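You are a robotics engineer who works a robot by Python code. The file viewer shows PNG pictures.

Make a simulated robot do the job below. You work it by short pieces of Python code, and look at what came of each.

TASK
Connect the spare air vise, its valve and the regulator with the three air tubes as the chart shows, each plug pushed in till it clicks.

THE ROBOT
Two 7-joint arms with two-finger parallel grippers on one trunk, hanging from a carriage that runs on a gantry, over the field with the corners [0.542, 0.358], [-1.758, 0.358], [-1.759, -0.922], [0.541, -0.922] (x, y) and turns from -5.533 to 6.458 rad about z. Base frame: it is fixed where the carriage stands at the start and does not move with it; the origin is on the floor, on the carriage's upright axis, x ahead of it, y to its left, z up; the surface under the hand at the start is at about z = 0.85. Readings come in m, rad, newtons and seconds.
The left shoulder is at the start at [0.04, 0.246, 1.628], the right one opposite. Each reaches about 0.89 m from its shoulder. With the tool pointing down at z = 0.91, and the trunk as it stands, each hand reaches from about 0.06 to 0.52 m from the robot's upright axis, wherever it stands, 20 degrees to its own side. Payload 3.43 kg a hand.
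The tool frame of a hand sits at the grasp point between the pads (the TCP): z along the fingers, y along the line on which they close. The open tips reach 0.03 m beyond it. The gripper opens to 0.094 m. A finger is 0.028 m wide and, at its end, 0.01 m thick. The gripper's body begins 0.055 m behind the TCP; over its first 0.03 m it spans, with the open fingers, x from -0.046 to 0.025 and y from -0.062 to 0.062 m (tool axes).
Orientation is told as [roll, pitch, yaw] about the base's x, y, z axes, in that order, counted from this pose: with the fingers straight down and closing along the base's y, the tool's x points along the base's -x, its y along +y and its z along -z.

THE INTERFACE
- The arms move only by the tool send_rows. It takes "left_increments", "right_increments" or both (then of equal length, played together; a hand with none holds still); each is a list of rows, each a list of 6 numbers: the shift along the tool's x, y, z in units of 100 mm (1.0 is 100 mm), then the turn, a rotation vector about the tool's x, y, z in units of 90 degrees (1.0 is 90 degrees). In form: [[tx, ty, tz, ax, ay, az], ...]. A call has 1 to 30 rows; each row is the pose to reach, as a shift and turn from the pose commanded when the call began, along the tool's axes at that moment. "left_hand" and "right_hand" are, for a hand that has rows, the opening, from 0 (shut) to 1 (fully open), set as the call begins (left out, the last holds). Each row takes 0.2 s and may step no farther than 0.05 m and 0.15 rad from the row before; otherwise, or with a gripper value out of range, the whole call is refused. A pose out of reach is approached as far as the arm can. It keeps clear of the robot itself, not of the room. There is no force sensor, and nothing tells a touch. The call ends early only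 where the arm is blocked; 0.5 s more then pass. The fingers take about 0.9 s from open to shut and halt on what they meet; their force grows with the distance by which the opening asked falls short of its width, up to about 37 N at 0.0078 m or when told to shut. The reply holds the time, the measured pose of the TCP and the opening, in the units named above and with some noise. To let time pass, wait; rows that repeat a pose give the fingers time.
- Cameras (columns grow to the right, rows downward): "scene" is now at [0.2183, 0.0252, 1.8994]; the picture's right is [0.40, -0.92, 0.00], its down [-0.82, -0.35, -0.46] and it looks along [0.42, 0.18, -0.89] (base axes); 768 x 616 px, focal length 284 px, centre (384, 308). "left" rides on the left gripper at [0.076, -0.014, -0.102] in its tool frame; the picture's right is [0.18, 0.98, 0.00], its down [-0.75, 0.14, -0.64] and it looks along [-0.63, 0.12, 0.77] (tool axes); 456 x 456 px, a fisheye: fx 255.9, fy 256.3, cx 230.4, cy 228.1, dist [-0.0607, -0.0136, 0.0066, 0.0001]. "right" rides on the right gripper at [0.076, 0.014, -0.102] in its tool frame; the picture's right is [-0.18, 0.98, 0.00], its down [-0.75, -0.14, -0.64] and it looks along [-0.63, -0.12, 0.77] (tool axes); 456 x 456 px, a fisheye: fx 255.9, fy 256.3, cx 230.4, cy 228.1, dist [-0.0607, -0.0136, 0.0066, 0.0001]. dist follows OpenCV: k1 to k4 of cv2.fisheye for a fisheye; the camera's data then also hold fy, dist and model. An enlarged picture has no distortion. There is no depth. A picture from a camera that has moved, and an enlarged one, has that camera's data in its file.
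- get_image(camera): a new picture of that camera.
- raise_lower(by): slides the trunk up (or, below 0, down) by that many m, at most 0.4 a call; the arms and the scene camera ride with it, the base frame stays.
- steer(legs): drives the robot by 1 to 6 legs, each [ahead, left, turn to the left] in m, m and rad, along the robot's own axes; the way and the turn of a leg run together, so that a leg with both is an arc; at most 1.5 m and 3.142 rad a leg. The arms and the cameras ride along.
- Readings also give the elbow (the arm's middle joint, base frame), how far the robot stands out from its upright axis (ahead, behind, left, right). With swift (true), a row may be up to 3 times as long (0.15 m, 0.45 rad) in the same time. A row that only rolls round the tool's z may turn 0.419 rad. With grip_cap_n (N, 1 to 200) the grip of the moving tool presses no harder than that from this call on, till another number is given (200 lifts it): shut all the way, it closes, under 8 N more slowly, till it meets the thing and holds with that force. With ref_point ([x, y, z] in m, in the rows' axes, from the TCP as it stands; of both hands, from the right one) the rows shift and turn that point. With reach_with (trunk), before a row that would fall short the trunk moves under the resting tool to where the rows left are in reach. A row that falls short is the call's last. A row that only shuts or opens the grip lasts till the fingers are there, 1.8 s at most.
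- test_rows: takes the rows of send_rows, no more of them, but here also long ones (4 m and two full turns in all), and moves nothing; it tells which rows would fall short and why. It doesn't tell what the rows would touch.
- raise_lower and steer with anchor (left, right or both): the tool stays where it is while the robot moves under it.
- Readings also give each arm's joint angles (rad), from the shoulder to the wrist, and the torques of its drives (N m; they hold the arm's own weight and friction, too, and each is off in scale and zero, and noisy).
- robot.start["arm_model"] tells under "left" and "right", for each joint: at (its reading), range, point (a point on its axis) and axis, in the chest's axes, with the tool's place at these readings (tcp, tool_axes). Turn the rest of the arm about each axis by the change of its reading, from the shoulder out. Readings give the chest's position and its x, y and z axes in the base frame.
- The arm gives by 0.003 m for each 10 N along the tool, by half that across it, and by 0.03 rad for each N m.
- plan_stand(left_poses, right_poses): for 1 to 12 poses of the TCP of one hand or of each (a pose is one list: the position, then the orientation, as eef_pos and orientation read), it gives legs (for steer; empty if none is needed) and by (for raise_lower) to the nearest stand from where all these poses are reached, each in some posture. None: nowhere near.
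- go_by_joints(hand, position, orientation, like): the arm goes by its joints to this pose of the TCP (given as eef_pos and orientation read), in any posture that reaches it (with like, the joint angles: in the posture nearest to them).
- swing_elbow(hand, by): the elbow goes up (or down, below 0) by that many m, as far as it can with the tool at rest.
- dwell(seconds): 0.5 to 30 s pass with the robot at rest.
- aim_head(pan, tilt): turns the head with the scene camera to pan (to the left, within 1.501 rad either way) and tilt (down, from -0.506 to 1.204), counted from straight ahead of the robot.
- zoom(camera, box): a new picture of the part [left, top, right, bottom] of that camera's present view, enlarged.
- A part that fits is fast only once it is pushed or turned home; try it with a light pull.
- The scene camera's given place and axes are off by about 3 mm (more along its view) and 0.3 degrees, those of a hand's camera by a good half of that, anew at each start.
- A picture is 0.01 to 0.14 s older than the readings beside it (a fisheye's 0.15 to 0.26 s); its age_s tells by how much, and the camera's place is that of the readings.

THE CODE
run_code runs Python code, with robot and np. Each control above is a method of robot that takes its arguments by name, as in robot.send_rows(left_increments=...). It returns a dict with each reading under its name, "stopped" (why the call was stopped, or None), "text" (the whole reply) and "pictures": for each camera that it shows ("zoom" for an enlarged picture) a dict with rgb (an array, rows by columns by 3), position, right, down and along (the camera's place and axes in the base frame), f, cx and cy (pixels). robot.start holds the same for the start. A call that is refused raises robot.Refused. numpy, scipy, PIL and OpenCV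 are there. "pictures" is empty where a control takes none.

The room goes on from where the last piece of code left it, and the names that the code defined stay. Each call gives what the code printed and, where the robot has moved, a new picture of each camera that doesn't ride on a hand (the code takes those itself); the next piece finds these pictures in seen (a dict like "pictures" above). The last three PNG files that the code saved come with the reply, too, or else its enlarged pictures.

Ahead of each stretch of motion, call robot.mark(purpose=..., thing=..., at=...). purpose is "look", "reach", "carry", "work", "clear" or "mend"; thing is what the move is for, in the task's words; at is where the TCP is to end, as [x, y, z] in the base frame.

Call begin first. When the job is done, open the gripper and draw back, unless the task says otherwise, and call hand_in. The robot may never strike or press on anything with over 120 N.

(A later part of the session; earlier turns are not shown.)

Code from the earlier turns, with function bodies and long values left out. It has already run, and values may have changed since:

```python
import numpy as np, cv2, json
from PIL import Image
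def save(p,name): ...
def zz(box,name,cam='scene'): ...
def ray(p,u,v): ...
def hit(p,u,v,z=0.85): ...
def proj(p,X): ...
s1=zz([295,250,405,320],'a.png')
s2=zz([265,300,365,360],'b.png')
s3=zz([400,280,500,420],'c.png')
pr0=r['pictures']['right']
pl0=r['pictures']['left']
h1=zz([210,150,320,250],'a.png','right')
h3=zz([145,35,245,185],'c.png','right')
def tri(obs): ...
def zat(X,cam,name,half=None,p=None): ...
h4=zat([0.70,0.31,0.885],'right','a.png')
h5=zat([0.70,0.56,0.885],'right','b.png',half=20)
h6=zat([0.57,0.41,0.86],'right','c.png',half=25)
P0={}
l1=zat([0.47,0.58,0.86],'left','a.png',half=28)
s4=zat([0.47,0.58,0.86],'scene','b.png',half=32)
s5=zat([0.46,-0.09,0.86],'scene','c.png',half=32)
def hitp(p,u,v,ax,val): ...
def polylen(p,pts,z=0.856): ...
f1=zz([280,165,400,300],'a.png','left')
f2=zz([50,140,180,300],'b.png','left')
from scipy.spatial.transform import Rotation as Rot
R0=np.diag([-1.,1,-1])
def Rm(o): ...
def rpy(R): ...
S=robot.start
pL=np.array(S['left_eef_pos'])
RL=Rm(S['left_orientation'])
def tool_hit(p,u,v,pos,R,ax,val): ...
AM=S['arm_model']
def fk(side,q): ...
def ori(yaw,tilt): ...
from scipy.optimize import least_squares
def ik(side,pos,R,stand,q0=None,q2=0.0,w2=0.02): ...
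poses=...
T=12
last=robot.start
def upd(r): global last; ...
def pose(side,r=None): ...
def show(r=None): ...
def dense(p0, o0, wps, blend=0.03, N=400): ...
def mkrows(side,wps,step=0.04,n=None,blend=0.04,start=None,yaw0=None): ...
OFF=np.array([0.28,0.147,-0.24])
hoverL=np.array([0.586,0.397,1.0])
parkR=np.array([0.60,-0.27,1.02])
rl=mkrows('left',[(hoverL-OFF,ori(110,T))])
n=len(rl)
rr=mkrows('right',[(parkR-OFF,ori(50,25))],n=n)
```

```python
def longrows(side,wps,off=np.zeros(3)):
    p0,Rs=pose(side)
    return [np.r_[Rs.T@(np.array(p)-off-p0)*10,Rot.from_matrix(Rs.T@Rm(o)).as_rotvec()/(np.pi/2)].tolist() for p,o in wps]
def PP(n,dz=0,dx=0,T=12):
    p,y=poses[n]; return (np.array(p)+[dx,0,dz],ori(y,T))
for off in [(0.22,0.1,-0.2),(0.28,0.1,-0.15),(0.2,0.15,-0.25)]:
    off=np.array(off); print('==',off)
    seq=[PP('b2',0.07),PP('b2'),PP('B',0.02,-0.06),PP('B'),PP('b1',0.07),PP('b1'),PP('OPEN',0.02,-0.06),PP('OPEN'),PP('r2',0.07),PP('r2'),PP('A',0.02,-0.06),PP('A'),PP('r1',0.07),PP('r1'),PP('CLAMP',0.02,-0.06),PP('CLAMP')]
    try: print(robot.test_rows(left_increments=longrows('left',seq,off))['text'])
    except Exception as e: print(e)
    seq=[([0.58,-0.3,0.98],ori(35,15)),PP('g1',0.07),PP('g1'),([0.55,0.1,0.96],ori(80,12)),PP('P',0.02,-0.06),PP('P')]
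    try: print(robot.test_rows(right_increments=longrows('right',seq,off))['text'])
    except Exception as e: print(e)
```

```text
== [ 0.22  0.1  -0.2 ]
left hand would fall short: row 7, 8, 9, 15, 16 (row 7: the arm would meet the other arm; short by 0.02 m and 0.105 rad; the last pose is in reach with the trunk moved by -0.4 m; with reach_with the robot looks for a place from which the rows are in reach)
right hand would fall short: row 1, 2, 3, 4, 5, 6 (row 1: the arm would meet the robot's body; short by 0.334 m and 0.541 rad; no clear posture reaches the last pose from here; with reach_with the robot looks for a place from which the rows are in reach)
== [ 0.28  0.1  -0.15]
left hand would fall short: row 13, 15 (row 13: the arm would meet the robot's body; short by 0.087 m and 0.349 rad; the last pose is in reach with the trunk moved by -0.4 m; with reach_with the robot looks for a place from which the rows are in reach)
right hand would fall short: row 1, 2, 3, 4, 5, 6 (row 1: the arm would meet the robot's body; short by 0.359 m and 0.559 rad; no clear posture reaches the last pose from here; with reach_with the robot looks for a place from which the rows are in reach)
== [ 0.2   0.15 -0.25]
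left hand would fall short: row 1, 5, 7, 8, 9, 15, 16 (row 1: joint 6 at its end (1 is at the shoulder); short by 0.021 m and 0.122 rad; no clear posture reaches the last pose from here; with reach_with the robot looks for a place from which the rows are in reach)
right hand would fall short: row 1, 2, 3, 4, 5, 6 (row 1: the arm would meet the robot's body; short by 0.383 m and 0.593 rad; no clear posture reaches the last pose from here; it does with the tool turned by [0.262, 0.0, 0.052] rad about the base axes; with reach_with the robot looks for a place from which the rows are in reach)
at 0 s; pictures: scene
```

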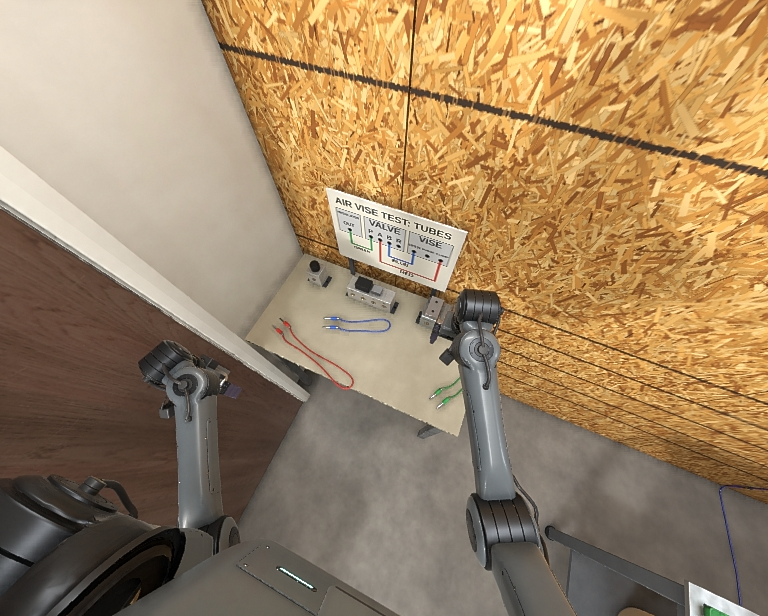

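```python
def tst(side,wps,off=np.zeros(3),step=0.045,**k):
    rows=mkrows(side,[(np.array(p)-off,o) for p,o in wps],step=step,**k)
    if len(rows)>30: rows=mkrows(side,[(np.array(p)-off,o) for p,o in wps],n=30,**k)
    t=robot.test_rows(**{side+'_increments':rows})['text']; print(side,len(rows),t)
tst('right',[([0.35,-0.037,1.228],ori(0,0))])
tst('right',[([0.515,-0.35,1.228],ori(0,0))])
tst('right',[([0.40,-0.40,1.2],ori(0,0))])
tst('right',[([0.40,-0.40,1.15],ori(30,15))])
tst('right',[([0.5,-0.25,1.2],ori(10,5)),([0.36,-0.42,1.15],ori(30,15))])
tst('left',[([0.36,0.29,1.145],ori(110,12))])
tst('left',[([0.32,0.29,1.145],ori(110,12))])
tst('left',[([0.36,0.29,1.18],ori(110,12))])
```

```text
right 6 every row is in reach
right 9 right hand would fall short: row 3, 4, 5, 6, 7, 8, 9 (row 3: the arm would meet the robot's body; short by 0.021 m and 0.0 rad; another posture of the arm reaches the last pose; with reach_with the robot looks for a place from which the rows are in reach)
right 11 right hand would fall short: row 4, 5, 6, 7, 8, 9, 10, 11 (row 4: the arm would meet the robot's body; short by 0.04 m and 0.0 rad; another posture of the arm reaches the last pose; with reach_with the robot looks for a place from which the rows are in reach)
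right 11 right hand would fall short: row 4, 5, 6, 7, 8, 9, 10, 11 (row 4: the arm would meet the robot's body; short by 0.039 m and 0.052 rad; another posture of the arm reaches the last pose; with reach_with the robot looks for a place from which the rows are in reach)
right 12 right hand would fall short: row 3, 4, 5, 6, 7, 8, 9, 10, 11, 12 (row 3: the arm would meet the robot's body; short by 0.008 m and 0.0 rad; another posture of the arm reaches the last pose; with reach_with the robot looks for a place from which the rows are in reach)
left 17 every row is in reach
left 17 every row is in reach
left 17 every row is in reach
at 0 s; pictures: scene
```

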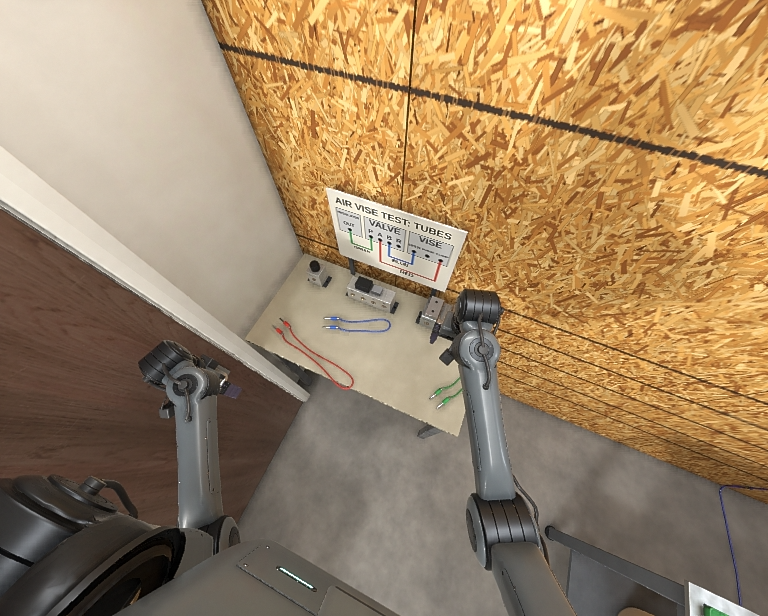

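```python
tst('right',[([0.5,-0.08,1.12],ori(0,5)),([0.36,-0.42,1.12],ori(30,15))])
tst('right',[([0.36,-0.42,1.10],ori(30,15))])
tst('right',[([0.36,-0.42,1.15],ori(0,25))])
tst('right',[([0.36,-0.42,1.2],ori(20,35))])
tst('right',[([0.36,-0.42,1.05],ori(0,0))])
tst('right',[([0.515,-0.35,1.228],ori(60,0))])
```

```text
right 13 right hand would fall short: row 10 (row 10: the arm would meet the robot's body; short by 0.016 m and 0.017 rad; another posture of the arm reaches the last pose; with reach_with the robot looks for a place from which the rows are in reach)
right 12 right hand would fall short: row 9 (row 9: the arm would meet the robot's body; short by 0.032 m and 0.035 rad; another posture of the arm reaches the last pose; with reach_with the robot looks for a place from which the rows are in reach)
right 12 right hand would fall short: row 9, 10, 11, 12 (row 9: the arm would meet the robot's body; short by 0.014 m and 0.017 rad; another posture of the arm reaches the last pose; with reach_with the robot looks for a place from which the rows are in reach)
right 12 every row is in reach
right 13 every row is in reach
right 10 right hand would fall short: row 2, 3, 4, 5, 6, 7, 8, 9, 10 (row 2: the arm would meet the robot's body; short by 0.007 m and 0.017 rad; another posture of the arm reaches the last pose; with reach_with the robot looks for a place from which the rows are in reach)
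at 0 s; pictures: scene
```

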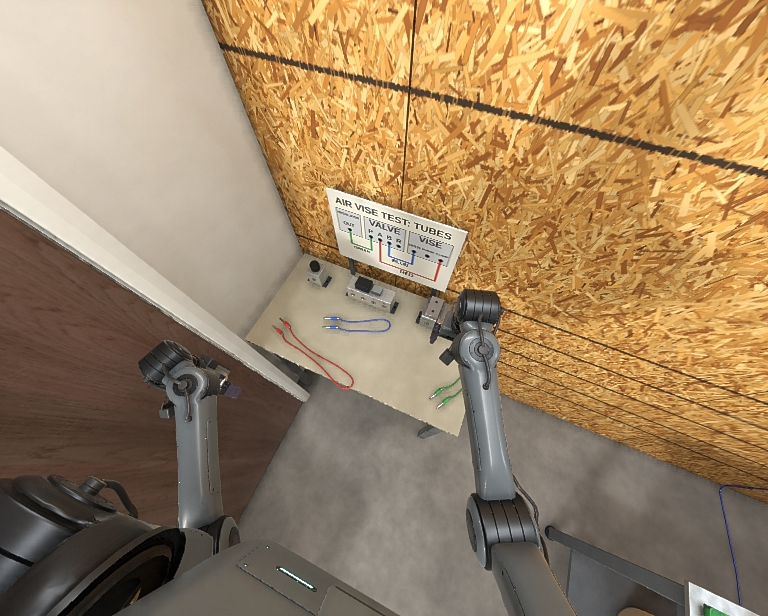

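```python
def chain(off,lseq,rseq):
    off=np.array(off)
    n=max(len(lseq),len(rseq)); lseq=lseq+[lseq[-1]]*(n-len(lseq)); rseq=rseq+[rseq[-1]]*(n-len(rseq))
    try: print(off,robot.test_rows(left_increments=longrows('left',lseq,off),right_increments=longrows('right',rseq,off))['text'])
    except Exception as e: print(e)
park=([0.62,-0.33,1.0],ori(30,35))
for off in [(0.24,0.05,-0.2),(0.22,0.08,-0.22),(0.27,0.12,-0.2)]:
    seq=[PP('b2',0.07),PP('b2'),PP('B',0.02,-0.06),PP('B'),PP('b1',0.07),PP('b1'),PP('OPEN',0.02,-0.06),PP('OPEN'),PP('r2',0.07),PP('r2'),PP('A',0.02,-0.06),PP('A'),PP('r1',0.07),PP('r1'),PP('CLAMP',0.02,-0.06),PP('CLAMP')]
    chain(off,seq,[park])
for off in [(0.24,0.17,-0.2),(0.27,0.17,-0.2),(0.27,0.2,-0.2),(0.3,0.17,-0.2)]:
    seq=[park,PP('g1',0.07),PP('g1'),([0.55,0.1,0.96],ori(80,12)),PP('P',0.02,-0.06),PP('P')]
    chain(off,[([0.48,0.56,0.98],ori(0,12))],seq)
    chain(off,[([0.55,0.4,0.98],ori(-30,12)),PP('g2',0.07),PP('g2'),PP('OUT',0.02,-0.06),PP('OUT')],[park])
```

```text
[ 0.24  0.05 -0.2 ] right hand would fall short: row 1 (row 1: the arm would meet the robot's body; short by 0.177 m and 0.384 rad; another posture of the arm reaches the last pose; with reach_with the robot looks for a place from which the rows are in reach)
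[ 0.22  0.08 -0.22] left hand would fall short: row 15, 16 (row 15: the arm would meet the robot's body; short by 0.003 m and 0.0 rad; the last pose is in reach with the trunk moved by -0.35 m; with reach_with the robot looks for a place from which the rows are in reach)
right hand would fall short: row 1 (row 1: the arm would meet the robot's body; short by 0.219 m and 0.454 rad; another posture of the arm reaches the last pose; with reach_with the robot looks for a place from which the rows are in reach)
[ 0.27  0.12 -0.2 ] left hand would fall short: row 14, 15, 16 (row 14: the arm would meet the robot's body; short by 0.049 m and 0.0 rad; the last pose is in reach with the trunk moved by -0.35 m; with reach_with the robot looks for a place from which the rows are in reach)
right hand would fall short: row 1 (row 1: the arm would meet the robot's body; short by 0.26 m and 0.471 rad; another posture of the arm reaches the last pose; with reach_with the robot looks for a place from which the rows are in reach)
[ 0.24  0.17 -0.2 ] right hand would fall short: row 1, 2, 3, 4, 5, 6 (row 1: the arm would meet the robot's body; short by 0.398 m and 0.663 rad; no clear posture reaches the last pose from here; it does with the tool turned by [0.175, 0.192, 0.035] rad about the base axes; with reach_with the robot looks for a place from which the rows are in reach)
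[ 0.24  0.17 -0.2 ] left hand would fall short: row 2, 3, 4 (row 2: the arm would meet the robot's body; short by 0.079 m and 0.244 rad; another posture of the arm reaches the last pose; with reach_with the robot looks for a place from which the rows are in reach)
right hand would fall short: row 1, 2, 3, 4, 5 (row 1: the arm would meet the robot's body; short by 0.398 m and 0.663 rad; another posture of the arm reaches the last pose; with reach_with the robot looks for a place from which the rows are in reach)
[ 0.27  0.17 -0.2 ] right hand would fall short: row 1, 2, 3, 4, 5, 6 (row 1: the arm would meet the robot's body; short by 0.403 m and 0.663 rad; the last pose is in reach with the trunk moved by -0.3 m; with reach_with the robot looks for a place from which the rows are in reach)
[ 0.27  0.17 -0.2 ] left hand would fall short: row 2, 3, 4 (row 2: the arm would meet the other arm; short by 0.076 m and 0.244 rad; another posture of the arm reaches the last pose; with reach_with the robot looks for a place from which the rows are in reach)
right hand would fall short: row 1, 2, 3, 4, 5 (row 1: the arm would meet the robot's body; short by 0.403 m and 0.663 rad; another posture of the arm reaches the last pose; with reach_with the robot looks for a place from which the rows are in reach)
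[ 0.27  0.2  -0.2 ] right hand would fall short: row 1, 2, 3, 4, 5, 6 (row 1: the arm would meet the robot's body; short by 0.435 m and 0.663 rad; another posture of the arm reaches the last pose; with reach_with the robot looks for a place from which the rows are in reach)
[ 0.27  0.2  -0.2 ] left hand would fall short: row 2 (row 2: the arm would meet the other arm; short by 0.11 m and 0.332 rad; another posture of the arm reaches the last pose; with reach_with the robot looks for a place from which the rows are in reach)
right hand would fall short: row 1, 2 (row 1: the arm would meet the robot's body; short by 0.435 m and 0.663 rad; another posture of the arm reaches the last pose; with reach_with the robot looks for a place from which the rows are in reach)
[ 0.3   0.17 -0.2 ] right hand would fall short: row 1, 2, 3, 4, 5, 6 (row 1: the arm would meet the robot's body; short by 0.401 m and 0.628 rad; the last pose is in reach with the trunk moved by -0.05 m; with reach_with the robot looks for a place from which the rows are in reach)
[ 0.3   0.17 -0.2 ] left hand would fall short: row 2 (row 2: the arm would meet the other arm; short by 0.081 m and 0.244 rad; another posture of the arm reaches the last pose; with reach_with the robot looks for a place from which the rows are in reach)
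right hand would fall short: row 1, 2 (row 1: the arm would meet the robot's body; short by 0.401 m and 0.628 rad; another posture of the arm reaches the last pose; with reach_with the robot looks for a place from which the rows are in reach)
at 0 s; pictures: scene
```

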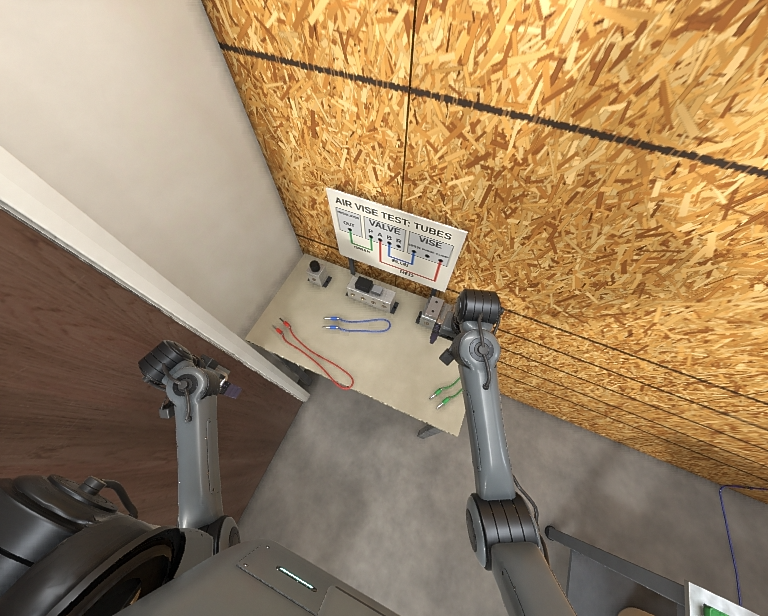

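```python
def cam_of(side,p,R):
    p0,Rs=pose(side,robot.start); c=pr0 if side=='right' else pl0
    M=R@Rs.T
    return dict(c,position=p+M@(c['position']-p0),right=M@c['right'],down=M@c['down'],along=M@c['along'])
P0['OPEN']=np.array([0.697,0.054,0.896]);P0['CLAMP']=np.array([0.697,-0.049,0.896])
OFF=np.array([0.24,0.05,-0.2])
for pk in [([0.62,-0.33,1.0],ori(30,35)),([0.64,-0.30,0.98],ori(45,35)),([0.62,-0.30,0.98],ori(40,30)),([0.64,-0.30,0.98],ori(60,35))]:
    c=cam_of('right',np.array(pk[0]),Rm(pk[1])); print(pk,c['position'],{n:proj(c,P0[n]).round(0) for n in('CLAMP','OPEN','B','P','OUT')})
    tst('right',[pk],OFF)
    tst('right',[(np.array([0.47,-0.15,1.17])+OFF,ori(5,25)),pk],OFF,blend=0.1)
tst('left',[([0.586,0.397,0.965],ori(110,12))],OFF)
```

```text
([0.62, -0.33, 1.0], [0.0, np.float64(-0.6108652381980153), np.float64(0.5235987755982988)]) [ 0.5082 -0.3772  1.0414] {'CLAMP': array([376., 173.]), 'OPEN': array([404., 182.]), 'B': array([438., 196.]), 'P': array([446., 199.]), 'OUT': array([458., 204.])}
right 11 right hand would fall short: row 7 (row 7: the arm would meet the robot's body; short by 0.031 m and 0.07 rad; another posture of the arm reaches the last pose; with reach_with the robot looks for a place from which the rows are in reach)
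right 11 right hand would fall short: row 7 (row 7: the arm would meet the robot's body; short by 0.02 m and 0.035 rad; another posture of the arm reaches the last pose; with reach_with the robot looks for a place from which the rows are in reach)
([0.64, -0.3, 0.98], [0.0, np.float64(-0.6108652381980153), np.float64(0.7853981633974483)]) [ 0.5442 -0.3745  1.0214] {'CLAMP': array([339., 192.]), 'OPEN': array([365., 203.]), 'B': array([396., 218.]), 'P': array([403., 221.]), 'OUT': array([413., 226.])}
right 10 right hand would fall short: row 6 (row 6: the arm would meet the robot's body; short by 0.029 m and 0.087 rad; another posture of the arm reaches the last pose; with reach_with the robot looks for a place from which the rows are in reach)
right 11 right hand would fall short: row 7 (row 7: the arm would meet the robot's body; short by 0.023 m and 0.07 rad; another posture of the arm reaches the last pose; with reach_with the robot looks for a place from which the rows are in reach)
([0.62, -0.3, 0.98], [0.0, np.float64(-0.5235987755982988), np.float64(0.6981317007977318)]) [ 0.5212 -0.3633  1.0317] {'CLAMP': array([344., 206.]), 'OPEN': array([374., 216.]), 'B': array([408., 229.]), 'P': array([417., 232.]), 'OUT': array([428., 237.])}
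right 10 right hand would fall short: row 6 (row 6: the arm would meet the robot's body; short by 0.021 m and 0.052 rad; another posture of the arm reaches the last pose; with reach_with the robot looks for a place from which the rows are in reach)
right 10 right hand would fall short: row 7 (row 7: the arm would meet the robot's body; short by 0.045 m and 0.122 rad; another posture of the arm reaches the last pose; with reach_with the robot looks for a place from which the rows are in reach)
([0.64, -0.3, 0.98], [0.0, np.float64(-0.6108652381980153), np.float64(1.0471975511965976)]) [ 0.5668 -0.3968  1.0214] {'CLAMP': array([298., 203.]), 'OPEN': array([319., 216.]), 'B': array([345., 232.]), 'P': array([351., 236.]), 'OUT': array([360., 242.])}
right 11 right hand would fall short: row 6, 11 (row 6: the arm would meet the robot's body; short by 0.032 m and 0.122 rad; another posture of the arm reaches the last pose; with reach_with the robot looks for a place from which the rows are in reach)
right 13 right hand would fall short: row 7 (row 7: the arm would meet the robot's body; short by 0.026 m and 0.105 rad; another posture of the arm reaches the last pose; with reach_with the robot looks for a place from which the rows are in reach)
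left 17 every row is in reach
at 0 s; pictures: scene
```

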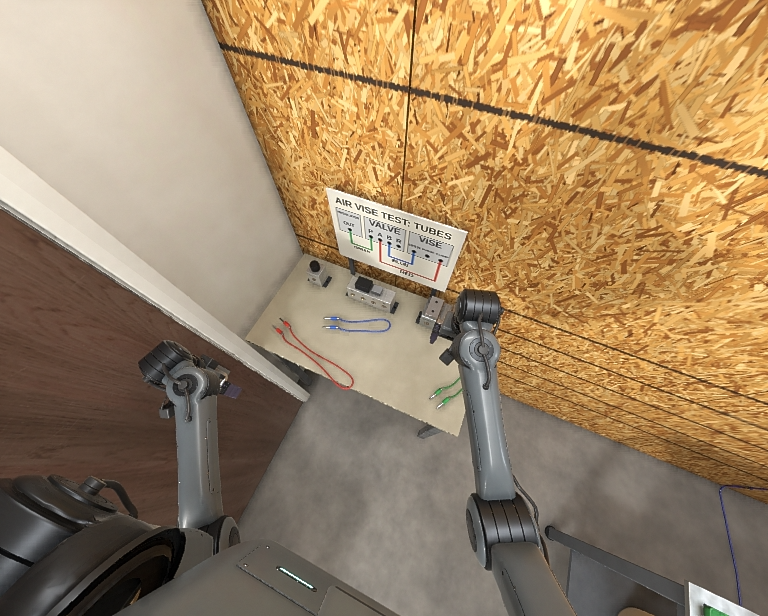

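```python
pk=(np.array([0.63,-0.30,0.97]),ori(48,32))
for via in [([0.46,-0.2,1.12],ori(22,30)),([0.48,-0.15,1.15],ori(25,35)),([0.45,-0.22,1.10],ori(25,25))]:
    tst('right',[(np.array(via[0])+OFF,via[1]),pk],OFF,blend=0.1,n=17)
```

```text
right 17 every row is in reach
right 17 every row is in reach
right 17 right hand would fall short: row 12 (row 12: the arm would meet the robot's body; short by 0.024 m and 0.07 rad; another posture of the arm reaches the last pose; with reach_with the robot looks for a place from which the rows are in reach)
at 0 s; pictures: scene
```

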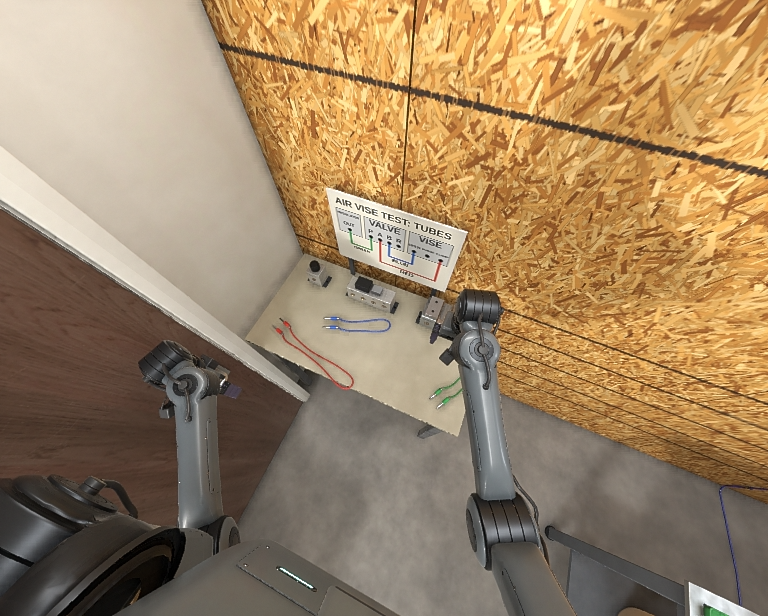

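```python
rl=mkrows('left',[(np.array([0.586,0.397,0.965])-OFF,ori(110,12))],n=18)
rr=mkrows('right',[(np.array([0.48,-0.15,1.15]),ori(25,35)),(pk[0]-OFF,pk[1])],blend=0.1,n=18)
t=robot.test_rows(left_increments=rl,right_increments=rr)['text']; print(t)
if t.startswith('every'):
    robot.mark(purpose='reach',thing='blue tube plug',at=[0.586,0.397,0.965])
    upd(robot.send_rows(left_increments=rl,right_increments=rr,left_hand=0.32,right_hand=0.32)); show()
    if not last['stopped']:
        upd(robot.steer(legs=[[0.24,0.047,0]])); show()
```

```text
every row is in reach
t 4.7 stopped None stand [0.0001, 0.003, -0.001] [-0.0007, -0.0001, 1.6267]
left [0.3476, 0.3464, 1.1644] [ -0.11 -12.03 109.95] w 0.0308 q [-0.077, 0.565, -0.428, 1.953, 1.009, -1.965, 1.41] elb [0.0448, 0.4143, 1.3329]
right [0.3902, -0.3495, 1.1685] [ -0.23 -32.09  47.73] w 0.0303 q [-0.195, 0.55, 0.314, 1.82, -1.4, -0.52, 0.531] elb [0.0164, -0.4307, 1.3416]
t 6.7 stopped None stand [0.2409, 0.0482, 0.003] [0.241, 0.0473, 1.6284]
left [0.5891, 0.3925, 1.1646] [ -0.11 -12.03 109.95] w 0.0308 q [-0.077, 0.565, -0.428, 1.953, 1.009, -1.965, 1.41] elb [0.286, 0.4637, 1.3331]
right [0.6305, -0.3039, 1.1696] [ -0.23 -32.03  48.19] w 0.0303 q [-0.192, 0.553, 0.312, 1.817, -1.405, -0.515, 0.529] elb [0.2561, -0.3873, 1.347]
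at 7 s; pictures: scene
```

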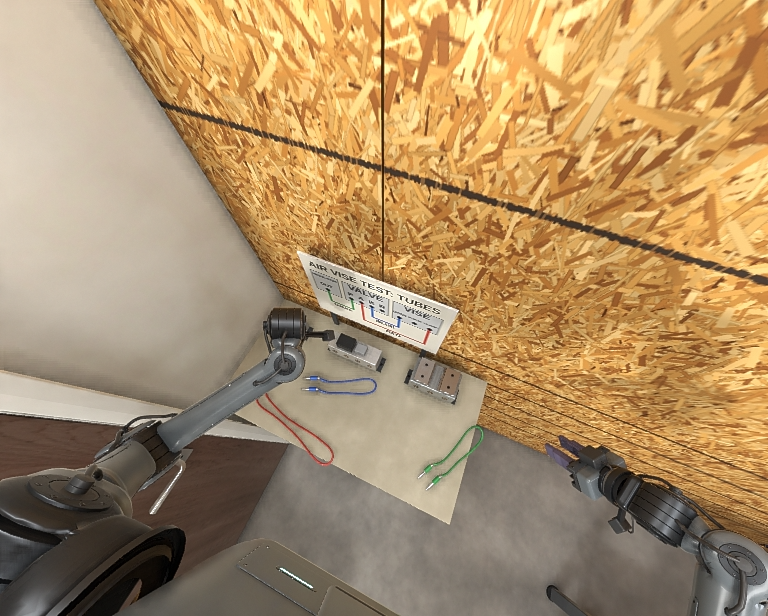

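```python
import os,pickle
PICS={}
def img(cam):
    r=robot.get_image(camera=cam); return r['pictures'][cam]
def zk(key,X,cam,half=None,name=None):
    p=zat(X,cam,name or 'tmp_%s.jpg'%key,half=half); p['stamp']=last['time']; PICS[key]=p
    return p
r=robot.get_image(camera='left'); print(r.keys())
PICS['L1']=r['pictures']['left']
zk('L1_blue',[0.565,0.41,0.858],'left'); zk('L1_valve',[0.698,0.31,0.896],'left'); zk('L1_out',[0.698,0.555,0.896],'left')
zk('S1_valve',[0.698,0.31,0.896],'scene'); zk('S1_vise',[0.698,0.0,0.896],'scene'); zk('S1_blue',[0.565,0.41,0.858],'scene')
zk('R1_vise',[0.698,0.0,0.896],'right');zk('R1_valve',[0.698,0.31,0.896],'right')
robot.mark(purpose='reach',thing='blue tube plug',at=[0.589,0.393,0.965])
upd(robot.raise_lower(by=-0.2)); show()
PICS['L2']=img('left'); save(PICS['L2'],'a.png')
PICS['R2']=img('right'); save(PICS['R2'],'b.png')
zk('L2_blue',[0.58,0.415,0.858],'left',name='c.png');
```

```text
dict_keys(['stopped', 'text', 'taken', 'pictures'])
t 9.7 stopped None stand [0.2434, 0.0447, -0.002] [0.2424, 0.0467, 1.4305]
left [0.5888, 0.3917, 0.9644] [ -0.11 -12.03 109.95] w 0.0308 q [-0.077, 0.564, -0.429, 1.951, 1.012, -1.962, 1.407] elb [0.2866, 0.4615, 1.1373]
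right [0.6315, -0.304, 0.969] [ -0.29 -32.2   48.24] w 0.0303 q [-0.192, 0.553, 0.311, 1.815, -1.4, -0.515, 0.525] elb [0.2573, -0.3846, 1.1456]
at 10 s; pictures: scene, a.png, b.png, c.png
```

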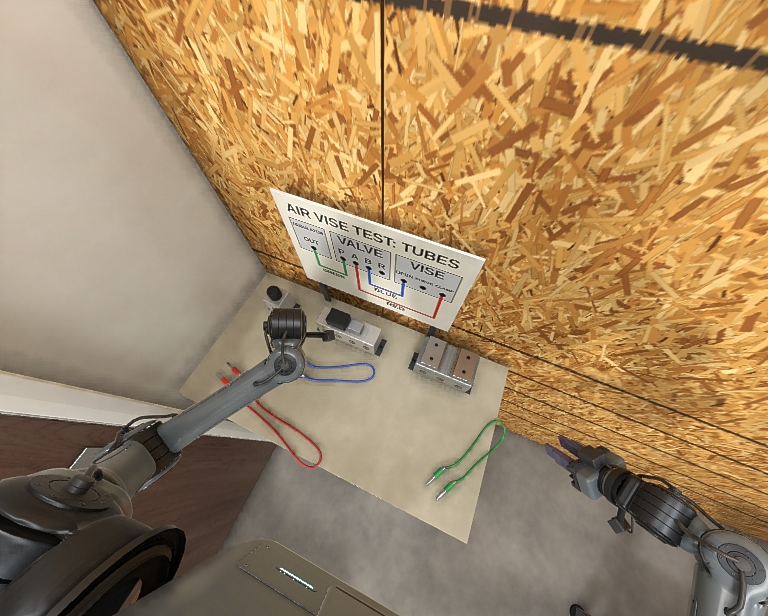

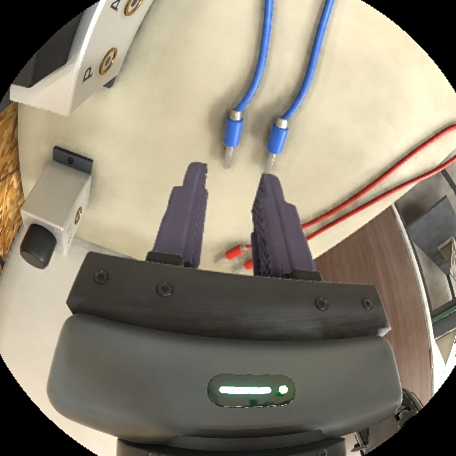

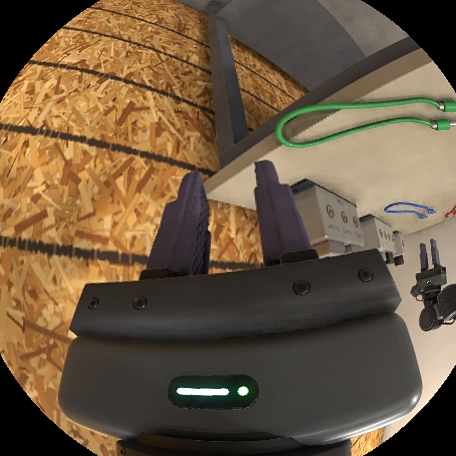

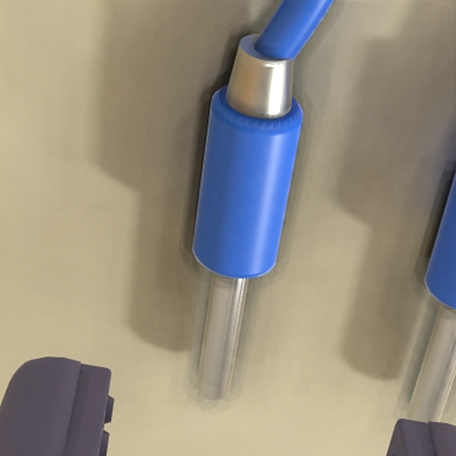

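```python
cs=[img('left') for _ in range(6)]
print(np.std([c['position'] for c in cs],axis=0),np.std([c['along'] for c in cs],axis=0),cs[0]['position'],cs[1]['position'])
def mont(keys,name,size=456):
    ims=[]
    for k in keys:
        im=PICS[k]['rgb'] if isinstance(k,str) else k
        if im.shape[0]!=size: im=cv2.resize(im,(int(im.shape[1]*size/im.shape[0]),size))
        ims.append(im)
    Image.fromarray(np.hstack(ims)).save(name)
zk('R2_blue',[0.575,0.41,0.858],'right',half=20)
zk('R2_valve',[0.698,0.31,0.896],'right',half=20);zk('R2_vise',[0.698,0.0,0.896],'right',half=28)
zk('L2_valve',[0.698,0.35,0.896],'left');zk('L2_out',[0.698,0.555,0.896],'left')
mont(['L1_blue','L1_valve','L1_out'],'a.png'); mont(['R2_blue','R2_valve','R2_vise'],'b.png'); mont(['L2_valve','L2_out','R1_vise'],'c.png')
```

```text
[0. 0. 0.] [0. 0. 0.] [0.634  0.3069 1.0493] [0.634  0.3069 1.0493]
at 10 s; pictures: a.png, b.png, c.png
```

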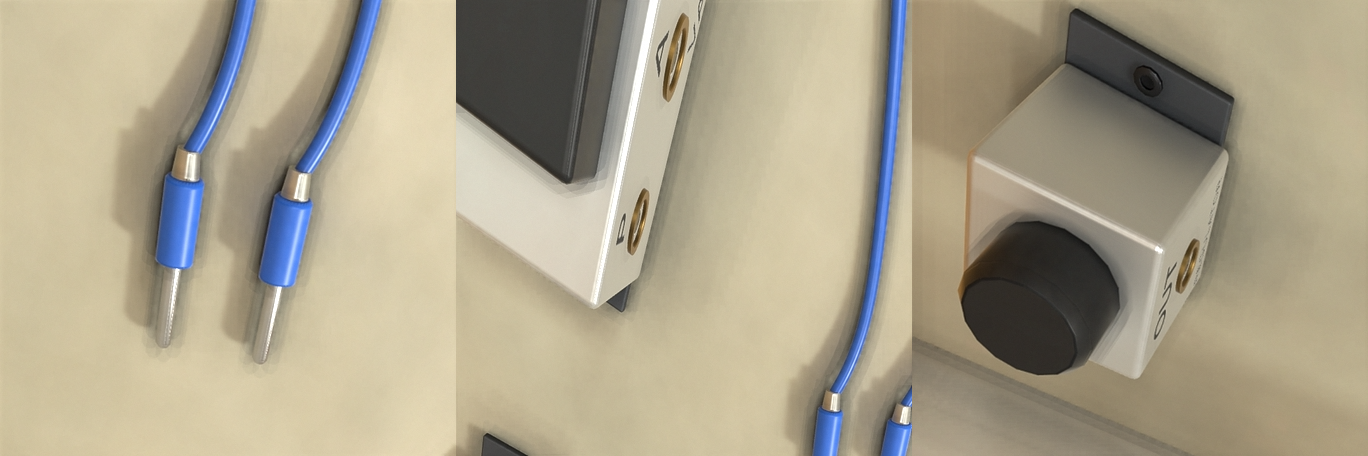

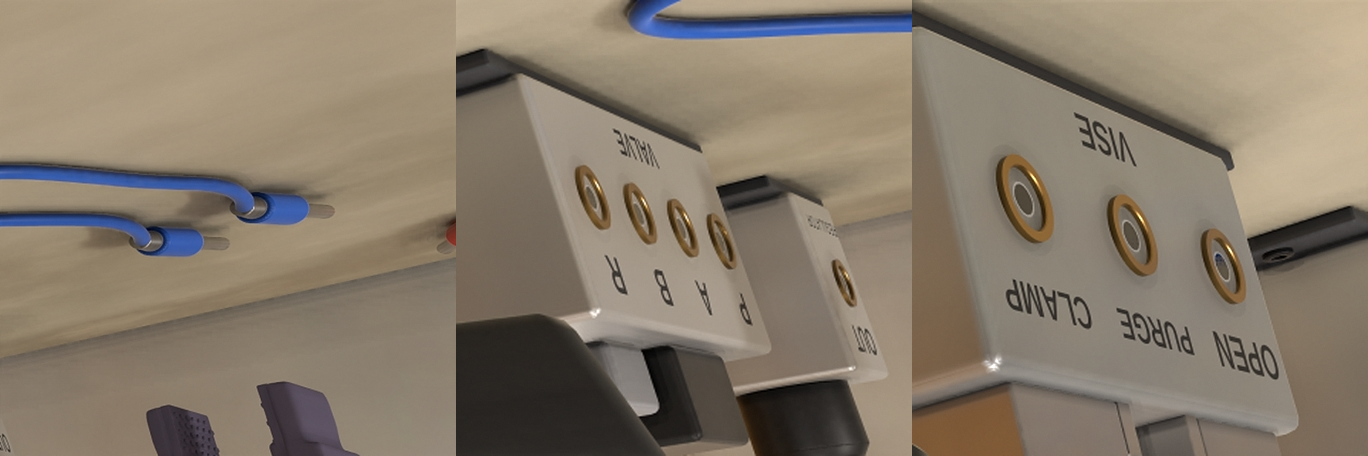

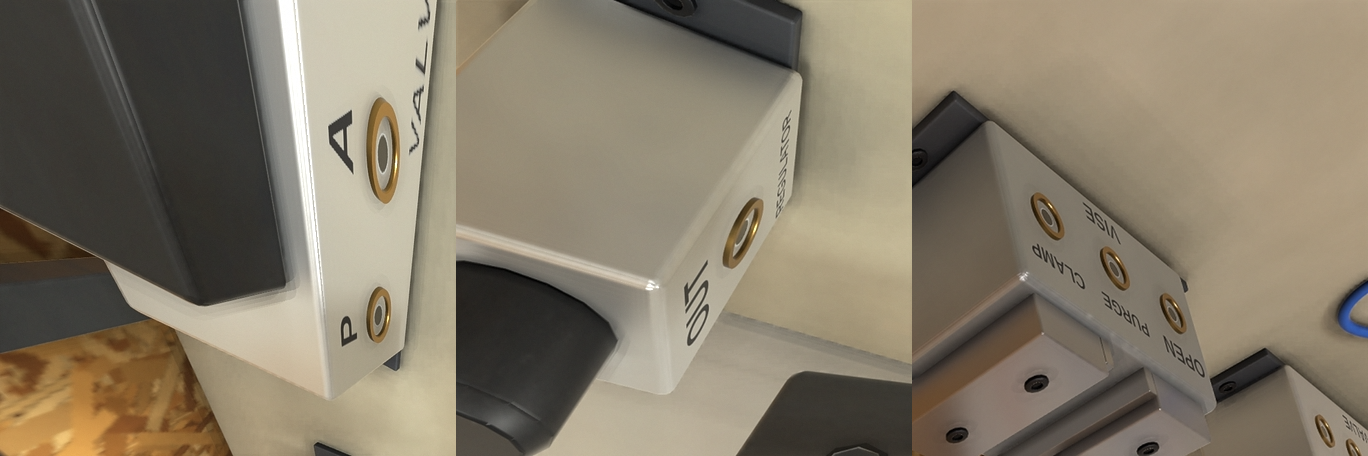

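```python
P0['PURGE']=np.array([0.697,0.002,0.896])
PICS.update(S0_valve=s1,S0_vise=s3,R0_vise=h1,R0_valve=h4,R0_out=h5,S0_blue=s2,R0_blue=h6,L0_red=l1,S0_red=s4,S0_green=s5,R0_green=h3)
zk('S2_valve',[0.698,0.31,0.896],'scene'); zk('S2_vise',[0.698,0.0,0.896],'scene')
from scipy import ndimage as ndi
def ring(p,X,dbg=None):
    uv=proj(p,X); H,W=p['rgb'].shape[:2]
    if not(8<uv[0]<W-8 and 8<uv[1]<H-8): return None
    a=np.linspace(0,2*np.pi,24); C=np.array([proj(p,X+0.0105*np.array([0,np.cos(t),np.sin(t)])) for t in a])
    rad=np.linalg.norm(C-uv,axis=1).max()
    im=p['rgb'].astype(float); s=(im[...,0]-im[...,2])/(im[...,0]+im[...,2]+20)
    yy,xx=np.mgrid[:H,:W]; win=np.hypot(xx-uv[0],yy-uv[1])<rad*1.7+4
    bg=np.percentile(s[win],25); fg=np.percentile(s[win],98)
    if fg-bg<0.15: return None
    m=(s>bg+0.45*(fg-bg))&win
    lab,n=ndi.label(ndi.binary_dilation(m,iterations=1))
    best=None
    for i in range(1,n+1):
        mm=(lab==i)&m
        if mm.sum()<15: continue
        d=np.hypot(xx[mm].mean()-uv[0],yy[mm].mean()-uv[1])
        if best is None or d<best[0]: best=(d,mm)
    if best is None: return None
    pts=np.c_[xx[best[1]],yy[best[1]]].astype(np.float32); hull=cv2.convexHull(pts); M=cv2.moments(hull)
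    if M['m00']<5: return None
    c=np.array([M['m10']/M['m00'],M['m01']/M['m00']])
    if dbg is not None:
        k=int(rad*1.8+6); o=np.round(c).astype(int)-k
        cr=cv2.getRectSubPix(p['rgb'],(2*k+1,2*k+1),(float(o[0]+k),float(o[1]+k))); sc=150/(2*k+1)
        cr=cv2.resize(cr,(150,150),interpolation=cv2.INTER_CUBIC)
        cv2.polylines(cr,[((hull[:,0]-o+0.5)*sc-0.5).round().astype(np.int32)],True,(255,0,0),1)
        cv2.circle(cr,tuple(((c-o+0.5)*sc-0.5).round().astype(int).tolist()),1,(0,255,0),-1); dbg.append(cr)
    return c
OBS=[];dbg=[]
for k,p in PICS.items():
    if 'valve' in k or 'vise' in k or 'out' in k:
        for n,X in P0.items():
            c=ring(p,X,dbg)
            if c is not None:
                OBS.append((k,n,c)); cv2.putText(dbg[-1],'%d %s %s'%(len(OBS)-1,k[:2],n),(2,12),0,0.45,(255,255,0),1)
def grid(dbg,name,nc=9):
    d=dbg+[np.zeros_like(dbg[0])]*(-len(dbg)%nc)
    Image.fromarray(np.vstack([np.hstack(d[i:i+nc]) for i in range(0,len(d),nc)])).save(name)
grid(dbg,'a.png')
```

```text
at 10 s; pictures: a.png
```

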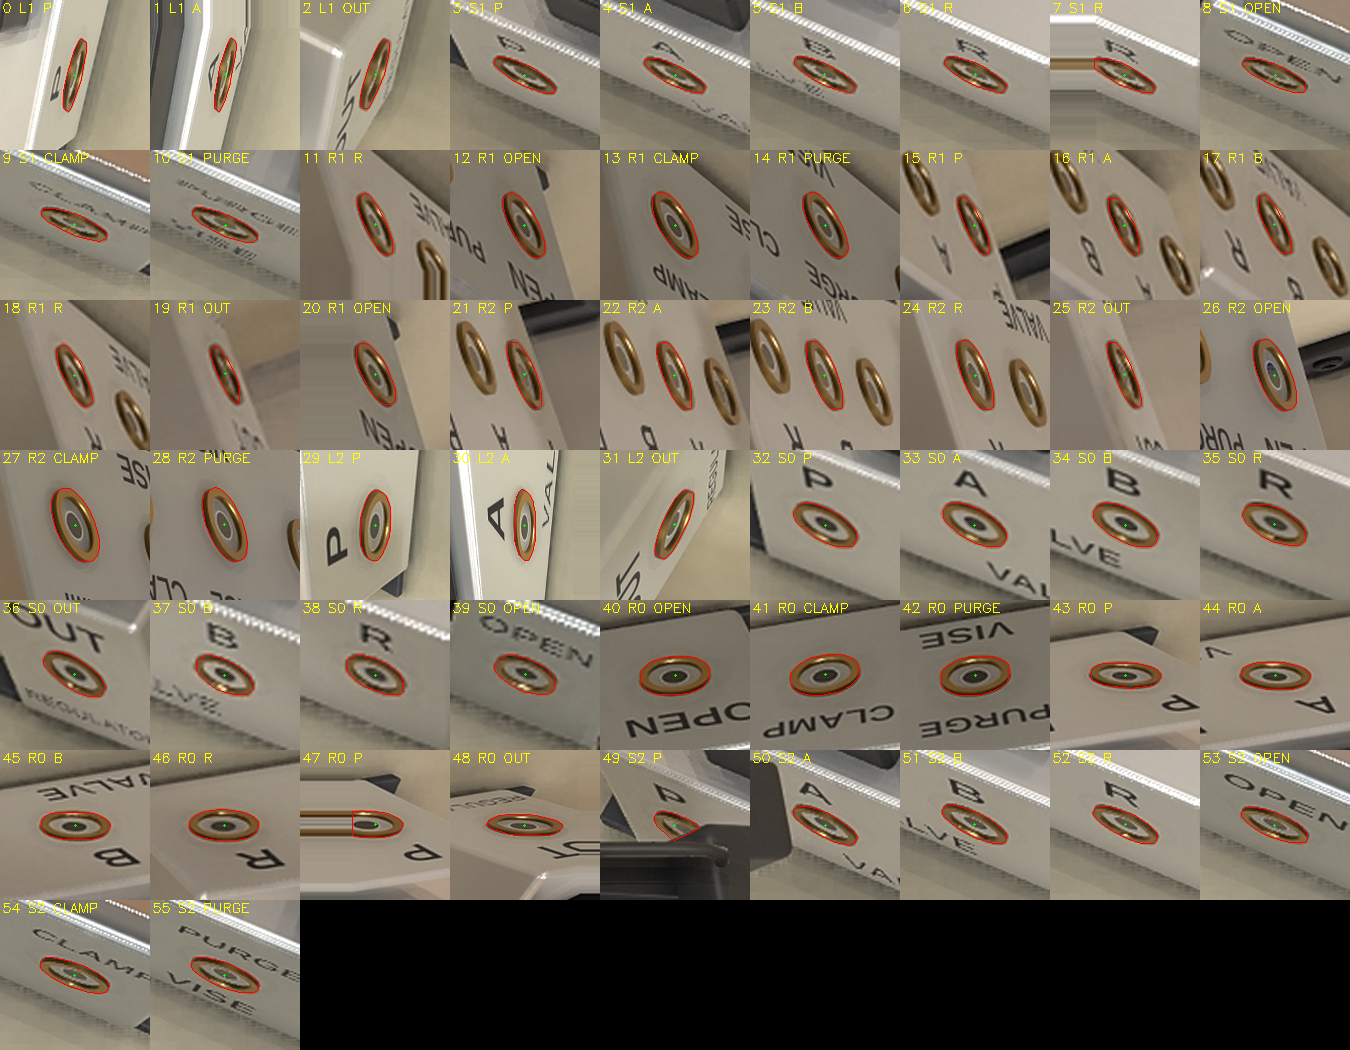

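```python
OBS=[o for i,o in enumerate(OBS) if i not in(7,47,49)]
CAL={c:np.zeros(6) for c in 'LRS'}; VN={}
def corr(p,d):
    B=np.array([p['right'],p['down'],p['along']]).T
    U,_,Vt=np.linalg.svd(B);B=U@Vt
    B2=B@Rot.from_rotvec(d[3:]).as_matrix()
    return dict(p,position=np.array(p['position'])+B@d[:3],right=B2[:,0],down=B2[:,1],along=B2[:,2])
def view(k): return k.split('_')[0]
def CP(k,cal=None,vn=None):
    cal=cal or CAL; vn=VN if vn is None else vn
    return corr(PICS[k],cal[k[0]]+vn.get(view(k),np.zeros(6)))
SIG={'L':[.0012]*3+[.002]*3,'R':[.0012]*3+[.002]*3,'S':[.002,.002,.003]+[.0035]*3}
def ba(sv=(0.0003,0.0007)):
    global CAL,VN
    names=sorted({n for _,n,_ in OBS}); views=sorted({view(k) for k,_,_ in OBS})
    def un(x):
        X={n:x[3*i:3*i+3] for i,n in enumerate(names)}; o=3*len(names)
        cal={c:x[o+6*i:o+6*i+6] for i,c in enumerate('LRS')}; o+=18
        vn={v:x[o+6*i:o+6*i+6] for i,v in enumerate(views)}
        return X,cal,vn
    def res(x):
        X,cal,vn=un(x); r=[]; cache={}
        for k,n,c in OBS:
            if k not in cache: cache[k]=CP(k,cal,vn)
            r+=list((proj(cache[k],X[n])-c)/0.7)
        for c in 'LRS': r+=list(cal[c]/SIG[c])
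        for v in views: r+=list(vn[v]/([sv[0]]*3+[sv[1]]*3))
        return np.array(r)
    x0=np.r_[np.concatenate([P0[n] for n in names]),np.zeros(18+6*len(views))]
    s=least_squares(res,x0,x_scale=1e-3,loss='soft_l1',f_scale=2)
    X,cal,vn=un(s.x); CAL=cal; VN=vn
    cov=np.linalg.inv(s.jac.T@s.jac); sd=np.sqrt(np.diag(cov))
    for i,n in enumerate(names): P0[n]=X[n].copy(); print(n,X[n],(sd[3*i:3*i+3]*1000).round(2))
    for c in cal: print(c,(cal[c]*1000).round(2))
    for v in vn: print(v,(vn[v]*1000).round(2))
    print('rms',np.sqrt(np.mean(s.fun[:2*len(OBS)]**2))*0.7)
ba()
p,R=pose('left'); print(R.T@(PICS['L2']['position']-p), R.T@PICS['L2']['along'])
p,R=pose('left',robot.start); print(R.T@(pl0['position']-p), R.T@pl0['along'])
p,R=pose('right'); print(R.T@(PICS['R2']['position']-p), R.T@PICS['R2']['along'])
p,R=pose('right',robot.start); print(R.T@(pr0['position']-p), R.T@pr0['along'])
```

```text
A [0.6955 0.3254 0.8957] [0.69 0.86 1.  ]
B [0.6955 0.2795 0.8959] [0.66 0.84 0.97]
CLAMP [ 0.6957 -0.05    0.8967] [0.59 0.82 0.87]
OPEN [0.6956 0.0542 0.8966] [0.58 0.78 0.87]
OUT [0.6955 0.5531 0.8948] [0.86 1.18 1.18]
P [0.6955 0.3717 0.8955] [0.72 0.9  1.04]
PURGE [0.6956 0.0021 0.8966] [0.58 0.8  0.87]
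R [0.6955 0.2333 0.896 ] [0.63 0.81 0.94]
L [-0.79  0.26  0.36 -0.74 -0.29  3.3 ]
R [-0.52  0.28 -0.53  1.08  0.94 -1.98]
S [-0.89 -0.18  1.99 -2.07 -0.49 -4.71]
L1 [ 0.35 -0.01 -0.03  0.07  0.9   0.16]
L2 [-0.43  0.02  0.06 -0.16 -0.96  0.15]
R0 [-0.06  0.04  0.   -0.08 -0.02  0.14]
R1 [-0.16 -0.07  0.    0.37  0.17 -0.64]
R2 [ 0.2   0.05 -0.04 -0.15 -0.03  0.23]
S0 [ 0.02  0.03  0.01 -0.2   0.16 -0.12]
S1 [-0.01  0.01 -0.   -0.04 -0.02  0.05]
S2 [-0.03 -0.04  0.02  0.16 -0.16 -0.09]
rms 0.20347172747503048
[ 0.0753 -0.0138 -0.1028] [-0.6294  0.1186  0.768 ]
[ 0.077  -0.0142 -0.1027] [-0.6314  0.1189  0.7663]
[ 0.0743  0.0132 -0.1055] [-0.6288 -0.1154  0.769 ]
[ 0.0749  0.015  -0.103 ] [-0.6305 -0.1197  0.7669]
at 10 s; pictures: none, as the robot has not moved
```

```python
def projN(p,X):
    d=np.asarray(X)-p['position']; c=np.c_[d@p['right'],d@p['down'],d@p['along']]
    if 'dist' in p and np.any(p['dist']):
        r=np.hypot(c[:,0],c[:,1]); th=np.arctan2(r,c[:,2]); k=p['dist']
        td=th*(1+k[0]*th**2+k[1]*th**4+k[2]*th**6+k[3]*th**8)
        return np.c_[p['cx']+p['f']*td*c[:,0]/r,p['cy']+p['fy']*td*c[:,1]/r]
    return np.c_[p['cx']+p['f']*c[:,0]/c[:,2],p['cy']+p['f']*c[:,1]/c[:,2]]
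def axis(yaw,pit): return np.array([np.cos(pit)*np.cos(yaw),np.cos(pit)*np.sin(yaw),np.sin(pit)])
def solid(c,a,prof,n=36):
    u=np.cross(a,[0,0,1.]);u/=np.linalg.norm(u);w=np.cross(a,u);t=np.linspace(0,2*np.pi,n,endpoint=False)
    ring_=np.cos(t)[:,None]*u+np.sin(t)[:,None]*w
    return np.vstack([c+a*s+r*ring_ for s,r in prof])
def sleeve_prof(r,L,b=0.0008): return [(-L/2,r-b),(-L/2+b,r),(L/2-b,r),(L/2,r-b)]
from scipy.spatial import ConvexHull
def sdist(uv,pts):
    h=ConvexHull(uv); return (pts@h.equations[:,:2].T+h.equations[:,2]).max(1)
def cscore(rgb,col):
    im=rgb.astype(float);R_,G_,B_=im[...,0],im[...,1],im[...,2];S_=R_+G_+B_+30
    return {'blue':(B_-R_)/S_,'red':(R_-G_)/S_,'green':(G_-R_)/S_}[col]
def cdiff(rgb,col):
    im=rgb.astype(float);R_,G_,B_=im[...,0],im[...,1],im[...,2]
    return {'blue':(B_-R_),'red':(R_-G_),'green':(G_-R_)}[col]
def edgepts(p,c,a,col,r,L,search=0.0025,skipback=True):
    # walk the model outline, find the colour edge along each normal
    uv=projN(p,solid(c,a,sleeve_prof(r,L))); h=uv[ConvexHull(uv).vertices]; h=np.vstack([h,h[:1]])
    s=np.r_[0,np.cumsum(np.linalg.norm(np.diff(h,axis=0),axis=1))]; t=np.linspace(0,s[-1],90,endpoint=False)
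    Q=np.c_[np.interp(t,s,h[:,0]),np.interp(t,s,h[:,1])]
    tg=np.roll(Q,-1,0)-np.roll(Q,1,0); N=np.c_[tg[:,1],-tg[:,0]]; N/=np.linalg.norm(N,axis=1)[:,None]
    if ((Q-Q.mean(0))*N).sum()<0: N=-N
    pxm=p['f']/((c-p['position'])@p['along']); w=max(3,search*pxm)
    sc=cscore(p['rgb'],col); out=[]; H,W=sc.shape
    thr={'blue':0.07,'red':0.15,'green':0.07}[col]
    for q,nn in zip(Q,N):
        k=np.arange(-w,w,0.25); xy=q+k[:,None]*nn
        if xy.min()<0 or xy[:,0].max()>W-1 or xy[:,1].max()>H-1: continue
        v=ndi.map_coordinates(sc,[xy[:,1],xy[:,0]],order=1)
        hi,lo=v[:len(v)//2].max(),v[len(v)//2:].min()
        if hi<thr*1.5 or lo>thr or hi-lo<0.1: continue
        m=(hi+lo)/2; idx=np.where((v[:-1]>=m)&(v[1:]<m))[0]
        if len(idx)==0: continue
        i=idx[-1]; out.append(xy[i]+nn*0.25*(v[i]-m)/(v[i]-v[i+1]))
    return np.array(out).reshape(-1,2)
DIM=dict(r=0.007,L=0.027,stem=0.029,rs=0.0036)
def fitplug(ps,c,yaw,pit,col,free=('x','y','z','yaw','pit'),iters=3,search=0.004,ret=False):
    x=dict(x=c[0],y=c[1],z=c[2],yaw=yaw,pit=pit,r=DIM['r'],L=DIM['L'])
    for it in range(iters):
        E=[edgepts(p,np.array([x['x'],x['y'],x['z']]),axis(x['yaw'],x['pit']),col,x['r'],x['L'],search if it==0 else 0.002) for p in ps]
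        def res(v):
            y=dict(x,**dict(zip(free,v))); S_=solid(np.array([y['x'],y['y'],y['z']]),axis(y['yaw'],y['pit']),sleeve_prof(y['r'],y['L']))
            return np.concatenate([sdist(projN(p,S_),e) for p,e in zip(ps,E) if len(e)])
        s=least_squares(res,[x[k] for k in free],x_scale=[0.05 if k in('yaw','pit') else 0.001 for k in free],loss='cauchy',f_scale=0.8)
        x.update(dict(zip(free,s.x)))
    x['med']=np.median(np.abs(s.fun)); x['E']=E; x['c']=np.array([x['x'],x['y'],x['z']]); x['a']=axis(x['yaw'],x['pit'])
    print('c',x['c'],'yaw %.2f pit %.2f r %.2f L %.2f med %.2f'%(np.degrees(x['yaw']),np.degrees(x['pit']),x['r']*1e3,x['L']*1e3,x['med']),[len(e) for e in E])
    return x
def overlay(p,c,a,E=None,ports=(),size=None):
    im=p['rgb'].copy(); r,L,st,rs=DIM['r'],DIM['L'],DIM['stem'],DIM['rs']
    if c is not None:
        for prof in (sleeve_prof(r,L),[(L/2,rs),(L/2+st-0.003,rs),(L/2+st-0.001,rs*0.72),(L/2+st,rs*0.4)]):
            uv=projN(p,solid(c,a,prof)); cv2.polylines(im,[(uv[ConvexHull(uv).vertices]*16).round().astype(np.int32)],True,(255,255,0),1,cv2.LINE_AA,4)
    if E is not None:
        for e in E: cv2.circle(im,tuple(np.round(e).astype(int).tolist()),1,(255,0,255),-1)
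    for X in ports:
        for rr_ in (0.0105,0.004):
            uv=projN(p,solid(X,np.array([1.,0,0]),[(0,rr_)])); cv2.polylines(im,[(uv*16).round().astype(np.int32)],True,(0,255,255),1,cv2.LINE_AA,4)
    return im
ks=['L2_blue','L1_blue','S1_blue','S0_blue','R0_blue','R2_blue']; pp=[CP(k) for k in ks]
fb2=fitplug(pp,[0.584,0.404,0.859],np.radians(110),0,'blue',free=('x','y','z','yaw','pit','r','L'),iters=4)
DIM.update(r=fb2['r'],L=fb2['L'])
fb1=fitplug(pp[1:],[0.547,0.389,0.859],np.radians(110),0,'blue',iters=4)
ov=[overlay(p,fb2['c'],fb2['a'],e) for p,e in zip(pp,fb2['E'])]
mont(ov[:3],'a.png');mont(ov[3:],'b.png')
```

```text
c [0.5837 0.4056 0.8572] yaw 112.25 pit 0.62 r 6.90 L 25.78 med 0.29 [77, 83, 90, 90, 80, 81]
c [0.5474 0.3908 0.8571] yaw 112.64 pit 0.80 r 6.90 L 25.78 med 0.23 [83, 90, 90, 79, 77]
at 10 s; pictures: a.png, b.png
```

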